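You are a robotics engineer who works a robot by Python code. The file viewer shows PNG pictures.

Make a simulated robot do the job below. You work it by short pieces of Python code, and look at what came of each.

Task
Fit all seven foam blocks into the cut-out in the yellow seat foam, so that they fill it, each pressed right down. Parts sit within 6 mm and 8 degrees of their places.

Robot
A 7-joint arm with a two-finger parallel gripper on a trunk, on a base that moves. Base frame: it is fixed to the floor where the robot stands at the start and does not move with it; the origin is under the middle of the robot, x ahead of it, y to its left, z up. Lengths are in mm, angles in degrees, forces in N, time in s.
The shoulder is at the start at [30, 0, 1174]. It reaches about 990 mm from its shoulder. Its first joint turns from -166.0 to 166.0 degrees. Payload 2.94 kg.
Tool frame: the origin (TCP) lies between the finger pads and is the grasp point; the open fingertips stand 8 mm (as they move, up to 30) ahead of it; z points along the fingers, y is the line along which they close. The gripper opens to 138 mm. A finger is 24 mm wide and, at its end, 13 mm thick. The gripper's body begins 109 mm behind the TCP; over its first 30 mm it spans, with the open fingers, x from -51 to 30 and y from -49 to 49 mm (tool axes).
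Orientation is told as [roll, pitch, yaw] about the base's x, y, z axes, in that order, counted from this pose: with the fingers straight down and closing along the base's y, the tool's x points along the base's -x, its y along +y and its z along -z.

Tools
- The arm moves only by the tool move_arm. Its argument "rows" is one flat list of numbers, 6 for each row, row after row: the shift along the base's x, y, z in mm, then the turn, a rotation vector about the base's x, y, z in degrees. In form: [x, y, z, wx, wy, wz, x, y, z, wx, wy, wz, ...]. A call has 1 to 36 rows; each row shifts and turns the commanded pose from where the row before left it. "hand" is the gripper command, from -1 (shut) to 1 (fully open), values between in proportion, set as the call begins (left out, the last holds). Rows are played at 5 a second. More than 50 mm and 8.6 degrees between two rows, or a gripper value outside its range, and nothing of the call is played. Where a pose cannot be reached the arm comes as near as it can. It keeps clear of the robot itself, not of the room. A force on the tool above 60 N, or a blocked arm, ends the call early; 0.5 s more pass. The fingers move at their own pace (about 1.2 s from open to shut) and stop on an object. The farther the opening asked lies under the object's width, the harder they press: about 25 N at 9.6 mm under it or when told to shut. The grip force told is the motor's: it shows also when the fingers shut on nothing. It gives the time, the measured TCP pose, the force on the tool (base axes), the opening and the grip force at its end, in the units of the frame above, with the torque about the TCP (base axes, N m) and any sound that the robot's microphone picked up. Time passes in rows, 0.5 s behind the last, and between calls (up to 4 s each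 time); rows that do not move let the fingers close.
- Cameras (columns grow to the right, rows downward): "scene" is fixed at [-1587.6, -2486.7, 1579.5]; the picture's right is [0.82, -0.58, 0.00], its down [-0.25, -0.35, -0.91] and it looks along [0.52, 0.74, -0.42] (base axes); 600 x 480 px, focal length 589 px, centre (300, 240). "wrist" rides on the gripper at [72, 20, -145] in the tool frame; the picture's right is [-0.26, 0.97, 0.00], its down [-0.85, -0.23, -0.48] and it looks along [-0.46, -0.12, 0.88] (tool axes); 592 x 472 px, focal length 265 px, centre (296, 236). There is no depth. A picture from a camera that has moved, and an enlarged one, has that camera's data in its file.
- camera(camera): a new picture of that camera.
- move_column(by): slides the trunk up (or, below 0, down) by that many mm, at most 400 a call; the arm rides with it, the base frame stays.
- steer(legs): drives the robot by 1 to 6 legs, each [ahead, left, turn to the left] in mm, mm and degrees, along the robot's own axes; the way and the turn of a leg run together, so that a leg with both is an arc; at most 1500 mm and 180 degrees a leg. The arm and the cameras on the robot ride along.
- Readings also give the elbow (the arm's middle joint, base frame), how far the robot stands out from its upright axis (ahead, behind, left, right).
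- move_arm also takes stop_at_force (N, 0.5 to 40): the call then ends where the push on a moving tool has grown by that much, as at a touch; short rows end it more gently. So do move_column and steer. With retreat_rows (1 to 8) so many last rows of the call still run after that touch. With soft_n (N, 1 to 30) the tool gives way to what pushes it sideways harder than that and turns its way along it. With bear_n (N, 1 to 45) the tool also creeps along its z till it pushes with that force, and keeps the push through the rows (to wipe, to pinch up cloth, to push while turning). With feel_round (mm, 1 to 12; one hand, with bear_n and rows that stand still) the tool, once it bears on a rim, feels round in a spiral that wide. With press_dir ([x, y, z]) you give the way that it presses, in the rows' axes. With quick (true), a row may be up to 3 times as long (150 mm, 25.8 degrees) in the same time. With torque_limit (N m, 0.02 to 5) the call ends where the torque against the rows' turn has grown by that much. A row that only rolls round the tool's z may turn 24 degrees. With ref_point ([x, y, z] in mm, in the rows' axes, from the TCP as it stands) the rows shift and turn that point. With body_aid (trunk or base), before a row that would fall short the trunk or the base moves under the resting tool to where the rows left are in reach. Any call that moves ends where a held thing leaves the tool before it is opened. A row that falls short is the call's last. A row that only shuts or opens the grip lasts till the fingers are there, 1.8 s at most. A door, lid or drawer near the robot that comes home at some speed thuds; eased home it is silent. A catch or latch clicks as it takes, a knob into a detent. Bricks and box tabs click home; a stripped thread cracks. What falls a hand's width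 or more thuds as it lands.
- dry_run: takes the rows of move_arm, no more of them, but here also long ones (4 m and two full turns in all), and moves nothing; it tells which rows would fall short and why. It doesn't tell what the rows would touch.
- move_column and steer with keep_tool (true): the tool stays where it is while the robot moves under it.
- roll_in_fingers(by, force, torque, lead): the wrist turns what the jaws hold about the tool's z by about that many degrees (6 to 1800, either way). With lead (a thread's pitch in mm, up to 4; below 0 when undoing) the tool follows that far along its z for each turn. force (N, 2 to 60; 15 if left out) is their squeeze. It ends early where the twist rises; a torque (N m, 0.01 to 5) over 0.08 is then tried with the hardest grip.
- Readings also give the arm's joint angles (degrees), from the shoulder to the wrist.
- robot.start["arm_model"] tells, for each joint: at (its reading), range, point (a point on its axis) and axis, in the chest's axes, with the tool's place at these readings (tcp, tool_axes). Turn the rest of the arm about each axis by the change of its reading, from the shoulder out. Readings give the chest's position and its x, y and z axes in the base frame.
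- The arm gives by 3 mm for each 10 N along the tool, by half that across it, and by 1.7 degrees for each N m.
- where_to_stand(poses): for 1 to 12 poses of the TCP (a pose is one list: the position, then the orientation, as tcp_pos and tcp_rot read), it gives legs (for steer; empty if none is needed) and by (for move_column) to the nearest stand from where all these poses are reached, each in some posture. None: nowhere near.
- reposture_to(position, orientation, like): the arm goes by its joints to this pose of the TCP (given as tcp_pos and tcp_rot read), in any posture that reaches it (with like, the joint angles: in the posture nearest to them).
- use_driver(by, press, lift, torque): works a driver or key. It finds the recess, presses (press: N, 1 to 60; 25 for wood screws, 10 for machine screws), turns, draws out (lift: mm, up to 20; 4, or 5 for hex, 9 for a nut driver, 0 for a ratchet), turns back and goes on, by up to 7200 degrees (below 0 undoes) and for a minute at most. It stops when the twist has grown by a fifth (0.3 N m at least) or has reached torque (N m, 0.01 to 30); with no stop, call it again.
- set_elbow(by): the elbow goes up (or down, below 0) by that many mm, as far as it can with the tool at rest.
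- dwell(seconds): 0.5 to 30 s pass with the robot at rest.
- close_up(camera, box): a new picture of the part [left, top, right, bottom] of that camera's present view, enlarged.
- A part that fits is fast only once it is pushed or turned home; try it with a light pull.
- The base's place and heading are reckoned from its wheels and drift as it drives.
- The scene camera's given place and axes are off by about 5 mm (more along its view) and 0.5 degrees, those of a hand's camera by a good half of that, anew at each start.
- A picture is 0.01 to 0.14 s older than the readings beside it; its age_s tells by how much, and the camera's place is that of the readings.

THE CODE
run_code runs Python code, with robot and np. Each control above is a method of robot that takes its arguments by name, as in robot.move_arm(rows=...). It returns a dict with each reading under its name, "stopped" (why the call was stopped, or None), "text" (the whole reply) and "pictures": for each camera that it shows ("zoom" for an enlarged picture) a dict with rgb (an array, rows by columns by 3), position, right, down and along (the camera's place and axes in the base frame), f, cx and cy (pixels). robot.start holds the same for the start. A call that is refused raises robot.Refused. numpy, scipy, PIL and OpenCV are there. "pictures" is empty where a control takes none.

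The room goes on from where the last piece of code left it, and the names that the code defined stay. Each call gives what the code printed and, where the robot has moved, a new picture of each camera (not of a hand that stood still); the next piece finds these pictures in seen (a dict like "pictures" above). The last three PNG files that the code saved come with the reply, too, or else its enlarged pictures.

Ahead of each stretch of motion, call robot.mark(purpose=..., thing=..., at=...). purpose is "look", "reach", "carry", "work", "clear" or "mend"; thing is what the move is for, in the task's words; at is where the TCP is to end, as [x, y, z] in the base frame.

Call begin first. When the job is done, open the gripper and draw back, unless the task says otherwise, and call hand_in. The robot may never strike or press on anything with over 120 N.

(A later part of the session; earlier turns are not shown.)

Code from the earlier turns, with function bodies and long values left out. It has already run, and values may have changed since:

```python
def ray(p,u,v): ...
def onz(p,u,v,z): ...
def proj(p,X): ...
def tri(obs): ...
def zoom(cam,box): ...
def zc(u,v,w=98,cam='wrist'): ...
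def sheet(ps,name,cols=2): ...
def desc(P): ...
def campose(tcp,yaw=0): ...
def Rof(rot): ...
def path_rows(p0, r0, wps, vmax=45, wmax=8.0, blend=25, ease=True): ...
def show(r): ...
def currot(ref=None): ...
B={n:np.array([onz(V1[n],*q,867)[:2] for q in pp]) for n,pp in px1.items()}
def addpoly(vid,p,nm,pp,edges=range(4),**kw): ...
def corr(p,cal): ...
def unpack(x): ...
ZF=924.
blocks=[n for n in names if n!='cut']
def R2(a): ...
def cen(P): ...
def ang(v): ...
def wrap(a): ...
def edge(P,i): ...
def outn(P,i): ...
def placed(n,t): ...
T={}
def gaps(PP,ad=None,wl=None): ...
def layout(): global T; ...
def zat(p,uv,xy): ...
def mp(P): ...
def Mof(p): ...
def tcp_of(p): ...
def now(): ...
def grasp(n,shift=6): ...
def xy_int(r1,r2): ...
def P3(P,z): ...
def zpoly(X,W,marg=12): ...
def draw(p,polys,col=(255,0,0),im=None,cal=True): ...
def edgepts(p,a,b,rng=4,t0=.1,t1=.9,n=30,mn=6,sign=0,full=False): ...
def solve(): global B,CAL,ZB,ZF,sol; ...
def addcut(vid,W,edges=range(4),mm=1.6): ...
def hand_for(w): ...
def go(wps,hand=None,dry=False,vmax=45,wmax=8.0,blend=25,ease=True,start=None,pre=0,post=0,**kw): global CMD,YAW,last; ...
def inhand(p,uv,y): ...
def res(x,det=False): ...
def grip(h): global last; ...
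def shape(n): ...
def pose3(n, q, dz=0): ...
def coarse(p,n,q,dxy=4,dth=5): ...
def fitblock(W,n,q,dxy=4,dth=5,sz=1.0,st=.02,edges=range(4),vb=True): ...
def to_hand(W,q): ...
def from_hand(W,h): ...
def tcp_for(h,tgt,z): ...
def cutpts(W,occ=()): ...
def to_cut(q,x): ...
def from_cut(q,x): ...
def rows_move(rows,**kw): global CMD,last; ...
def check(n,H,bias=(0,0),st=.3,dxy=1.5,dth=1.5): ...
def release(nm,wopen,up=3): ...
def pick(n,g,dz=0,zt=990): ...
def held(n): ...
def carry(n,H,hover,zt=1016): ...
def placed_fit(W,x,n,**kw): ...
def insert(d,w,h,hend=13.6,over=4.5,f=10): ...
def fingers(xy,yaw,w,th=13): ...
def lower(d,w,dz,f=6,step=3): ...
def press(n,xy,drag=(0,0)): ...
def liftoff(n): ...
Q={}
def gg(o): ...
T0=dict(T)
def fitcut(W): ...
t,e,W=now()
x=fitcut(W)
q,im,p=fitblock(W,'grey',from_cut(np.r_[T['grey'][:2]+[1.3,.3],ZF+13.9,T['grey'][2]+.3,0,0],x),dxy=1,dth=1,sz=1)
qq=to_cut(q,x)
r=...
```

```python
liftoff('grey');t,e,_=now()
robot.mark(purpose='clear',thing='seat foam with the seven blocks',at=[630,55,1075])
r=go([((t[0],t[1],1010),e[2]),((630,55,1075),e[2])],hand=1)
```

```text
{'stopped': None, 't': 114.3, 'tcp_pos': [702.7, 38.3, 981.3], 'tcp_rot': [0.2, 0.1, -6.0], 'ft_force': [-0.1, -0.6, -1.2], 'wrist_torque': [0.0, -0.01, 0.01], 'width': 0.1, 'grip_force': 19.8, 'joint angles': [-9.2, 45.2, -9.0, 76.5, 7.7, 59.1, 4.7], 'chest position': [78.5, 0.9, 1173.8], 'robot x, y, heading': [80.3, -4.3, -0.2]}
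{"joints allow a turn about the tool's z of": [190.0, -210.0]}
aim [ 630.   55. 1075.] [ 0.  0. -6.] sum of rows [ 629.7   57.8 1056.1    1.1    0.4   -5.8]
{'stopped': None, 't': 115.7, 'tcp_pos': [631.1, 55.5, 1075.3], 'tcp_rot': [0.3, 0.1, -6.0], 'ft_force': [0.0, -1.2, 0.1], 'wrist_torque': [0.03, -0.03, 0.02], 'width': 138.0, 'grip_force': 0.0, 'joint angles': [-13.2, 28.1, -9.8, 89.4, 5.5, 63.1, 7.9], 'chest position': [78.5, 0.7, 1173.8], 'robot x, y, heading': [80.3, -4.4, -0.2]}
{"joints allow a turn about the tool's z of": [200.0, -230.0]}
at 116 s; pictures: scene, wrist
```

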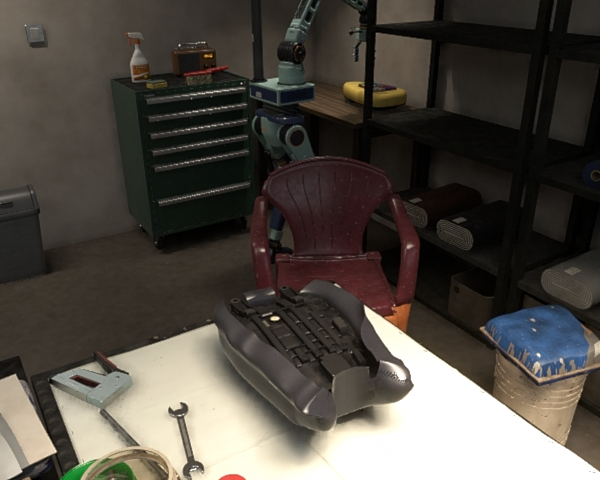

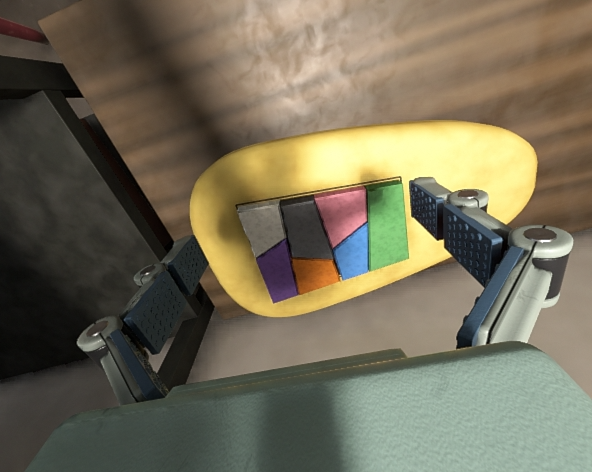

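```python
t,e,W=now();x=fitcut(W);p=zpoly(P3(B['cut'],ZF+14),W);im=p['rgb'].copy()
for n in blocks:
    Q[n],_=placed_fit(W,x,n,dxy=2,dth=1.5,sz=1);im=draw(p,[pose3(n,from_cut(Q[n],x))],im=im)
sheet([im,p,zoom('scene',[340,66,410,122])],'a.png')
```

```text
cut offset [-0.14, 0.16, -0.3, -0.23] res by edge [[0.0, 0.0, 0.02]] ref res ['g0', 'g1', 'g2', 'p0', 'p1', 'p2', 'w0', 'w3'] [-0.2 -0.1 -0.   0.   1.1 -0.  -0.  -0.  -0.   0.   0.3  0.3  0.   0.   0.   0. ]
green fit [736.17, 130.48, 933.25, -80.61, 0.0, 0.0] edges [0, 1, 2, 3] res px [ 0.3 -1.3  0.5 -0.2  0.4 -1.4  0.5 -0.1]
   PLACED green off [0.32, 0.11, -0.42] h 14.39 tilt [0. 0.]
orange fit [766.13, 25.96, 931.71, -42.0, 0.0, 0.0] edges [0, 1, 2, 3] res px [-0.   0.3 -0.1 -0.1 -0.1  0.4  0.2 -0.3]
   PLACED orange off [1.34, -1.67, 0.75] h 12.85 tilt [0. 0.]
purple fit [749.13, -17.82, 932.59, -1.6, 0.0, 0.0] edges [0, 1, 2, 3] res px [-0.2  0.3  0.3 -0.6 -0.1  0.2 -0.4  0.1]
   PLACED purple off [0.04, -0.47, 0.45] h 13.72 tilt [0. 0.]
blue fit [756.3, 82.78, 932.67, -172.02, 0.0, 0.0] edges [0, 1, 2, 3] res px [-0.   0.1  0.1 -0.1 -0.2  0.2 -0.1  0.1]
   PLACED blue off [0.52, 0.66, -0.61] h 13.81 tilt [0. 0.]
grey fit [703.08, 39.35, 935.06, -86.17, 0.0, -0.0] edges [1, 2, 3] res px [-0.4  0.1  0.2 -0.1 -0.  -0.2]
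   PLACED grey off [1.67, 0.66, 0.74] h 16.20 tilt [ 0. -0.]
white fit [678.61, -8.46, 932.97, -45.34, 0.0, -0.0] edges [0, 1, 2, 3] res px [-0.2 -0.   0.2  0.1 -0.2 -0.   0.1  0. ]
   PLACED white off [-0.64, 0.01, 0.07] h 14.10 tilt [ 0. -0.]
pink fit [696.68, 86.03, 933.53, 46.34, 0.0, 0.0] edges [0, 1, 2, 3] res px [-0.  -0.3  0.2  0.  -0.2 -0.3  0.2  0.3]
   PLACED pink off [-0.48, 0.19, 0.72] h 14.66 tilt [0. 0.]
at 116 s; pictures: a.png
```

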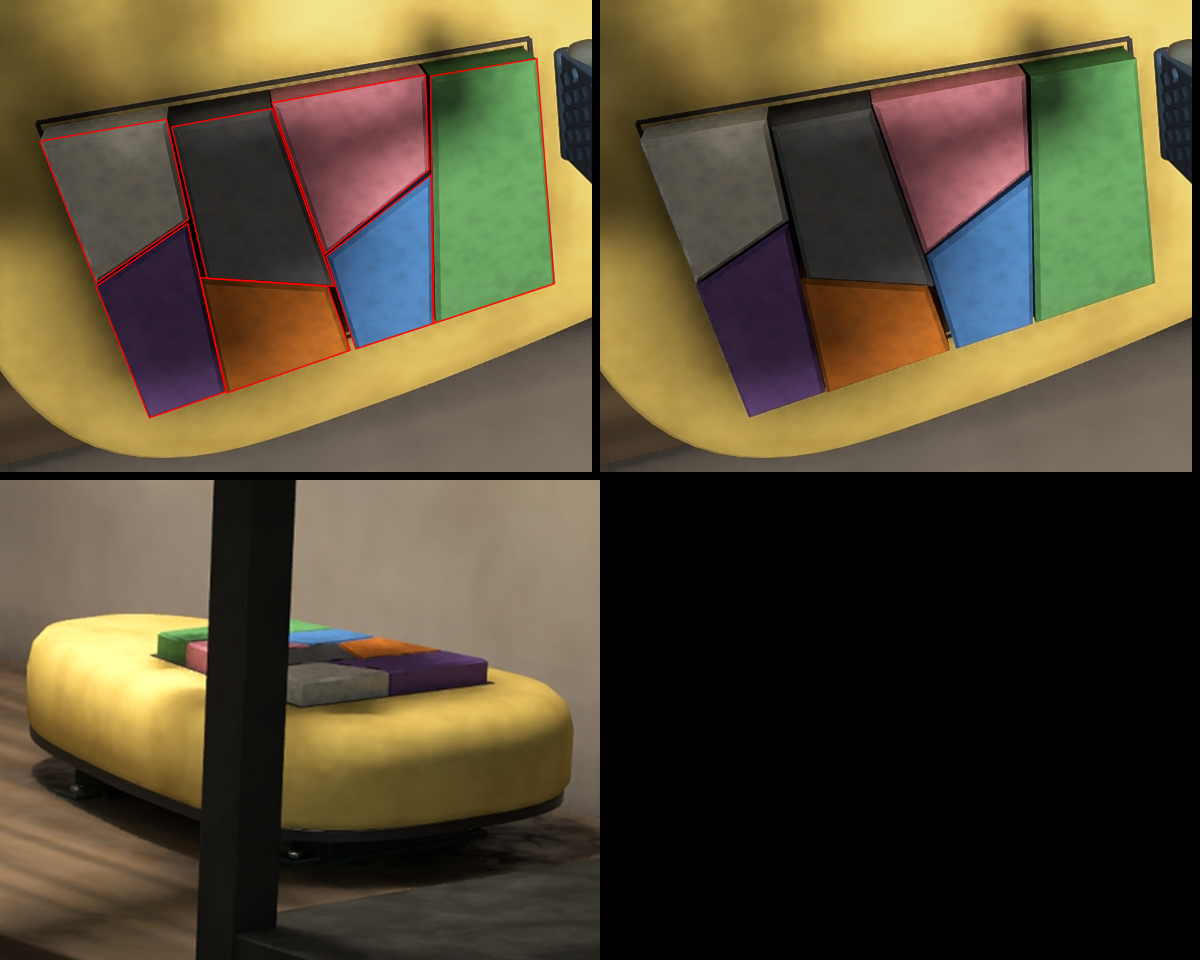

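```python
ps=zoom('scene',[368,76,400,101]);pw=zc(305,225,98)
def gam(a,g=.55): return (255*(a/255.)**g).astype(np.uint8)
q,im,p=fitblock(W,'grey',from_cut(np.r_[T['grey'][:2]+[2.6,.6],ZF+14,T['grey'][2]+.7,0,0],x),dxy=0,sz=.05);qq=to_cut(q,x);print(qq[:2]-T['grey'][:2],qq[2]-ZF)
sheet([gam(ps['rgb'],.7),gam(pw['rgb']),gam(im)],'a.png')
```

```text
grey fit [703.96, 39.38, 932.96, -86.28, 0.0, -0.01] edges [0, 1, 2, 3] res px [-1.7 -2.5 -2.2  0.6 -1.4 -2.3 -0.1 -0.5]
[2.5 0.7] 14.099928679809068
at 116 s; pictures: a.png
```

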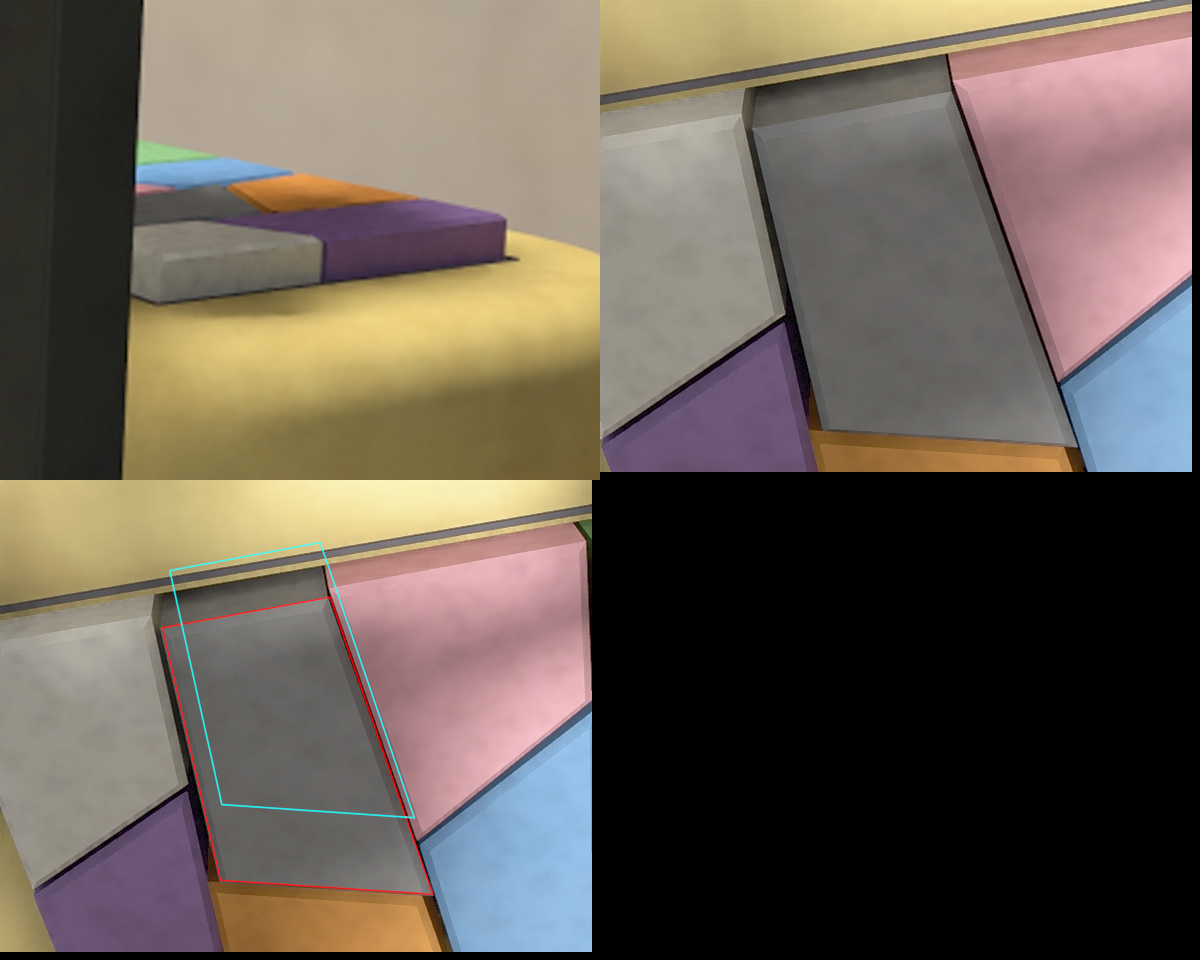

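Request:
hand_in()

```text
Handed in.
```

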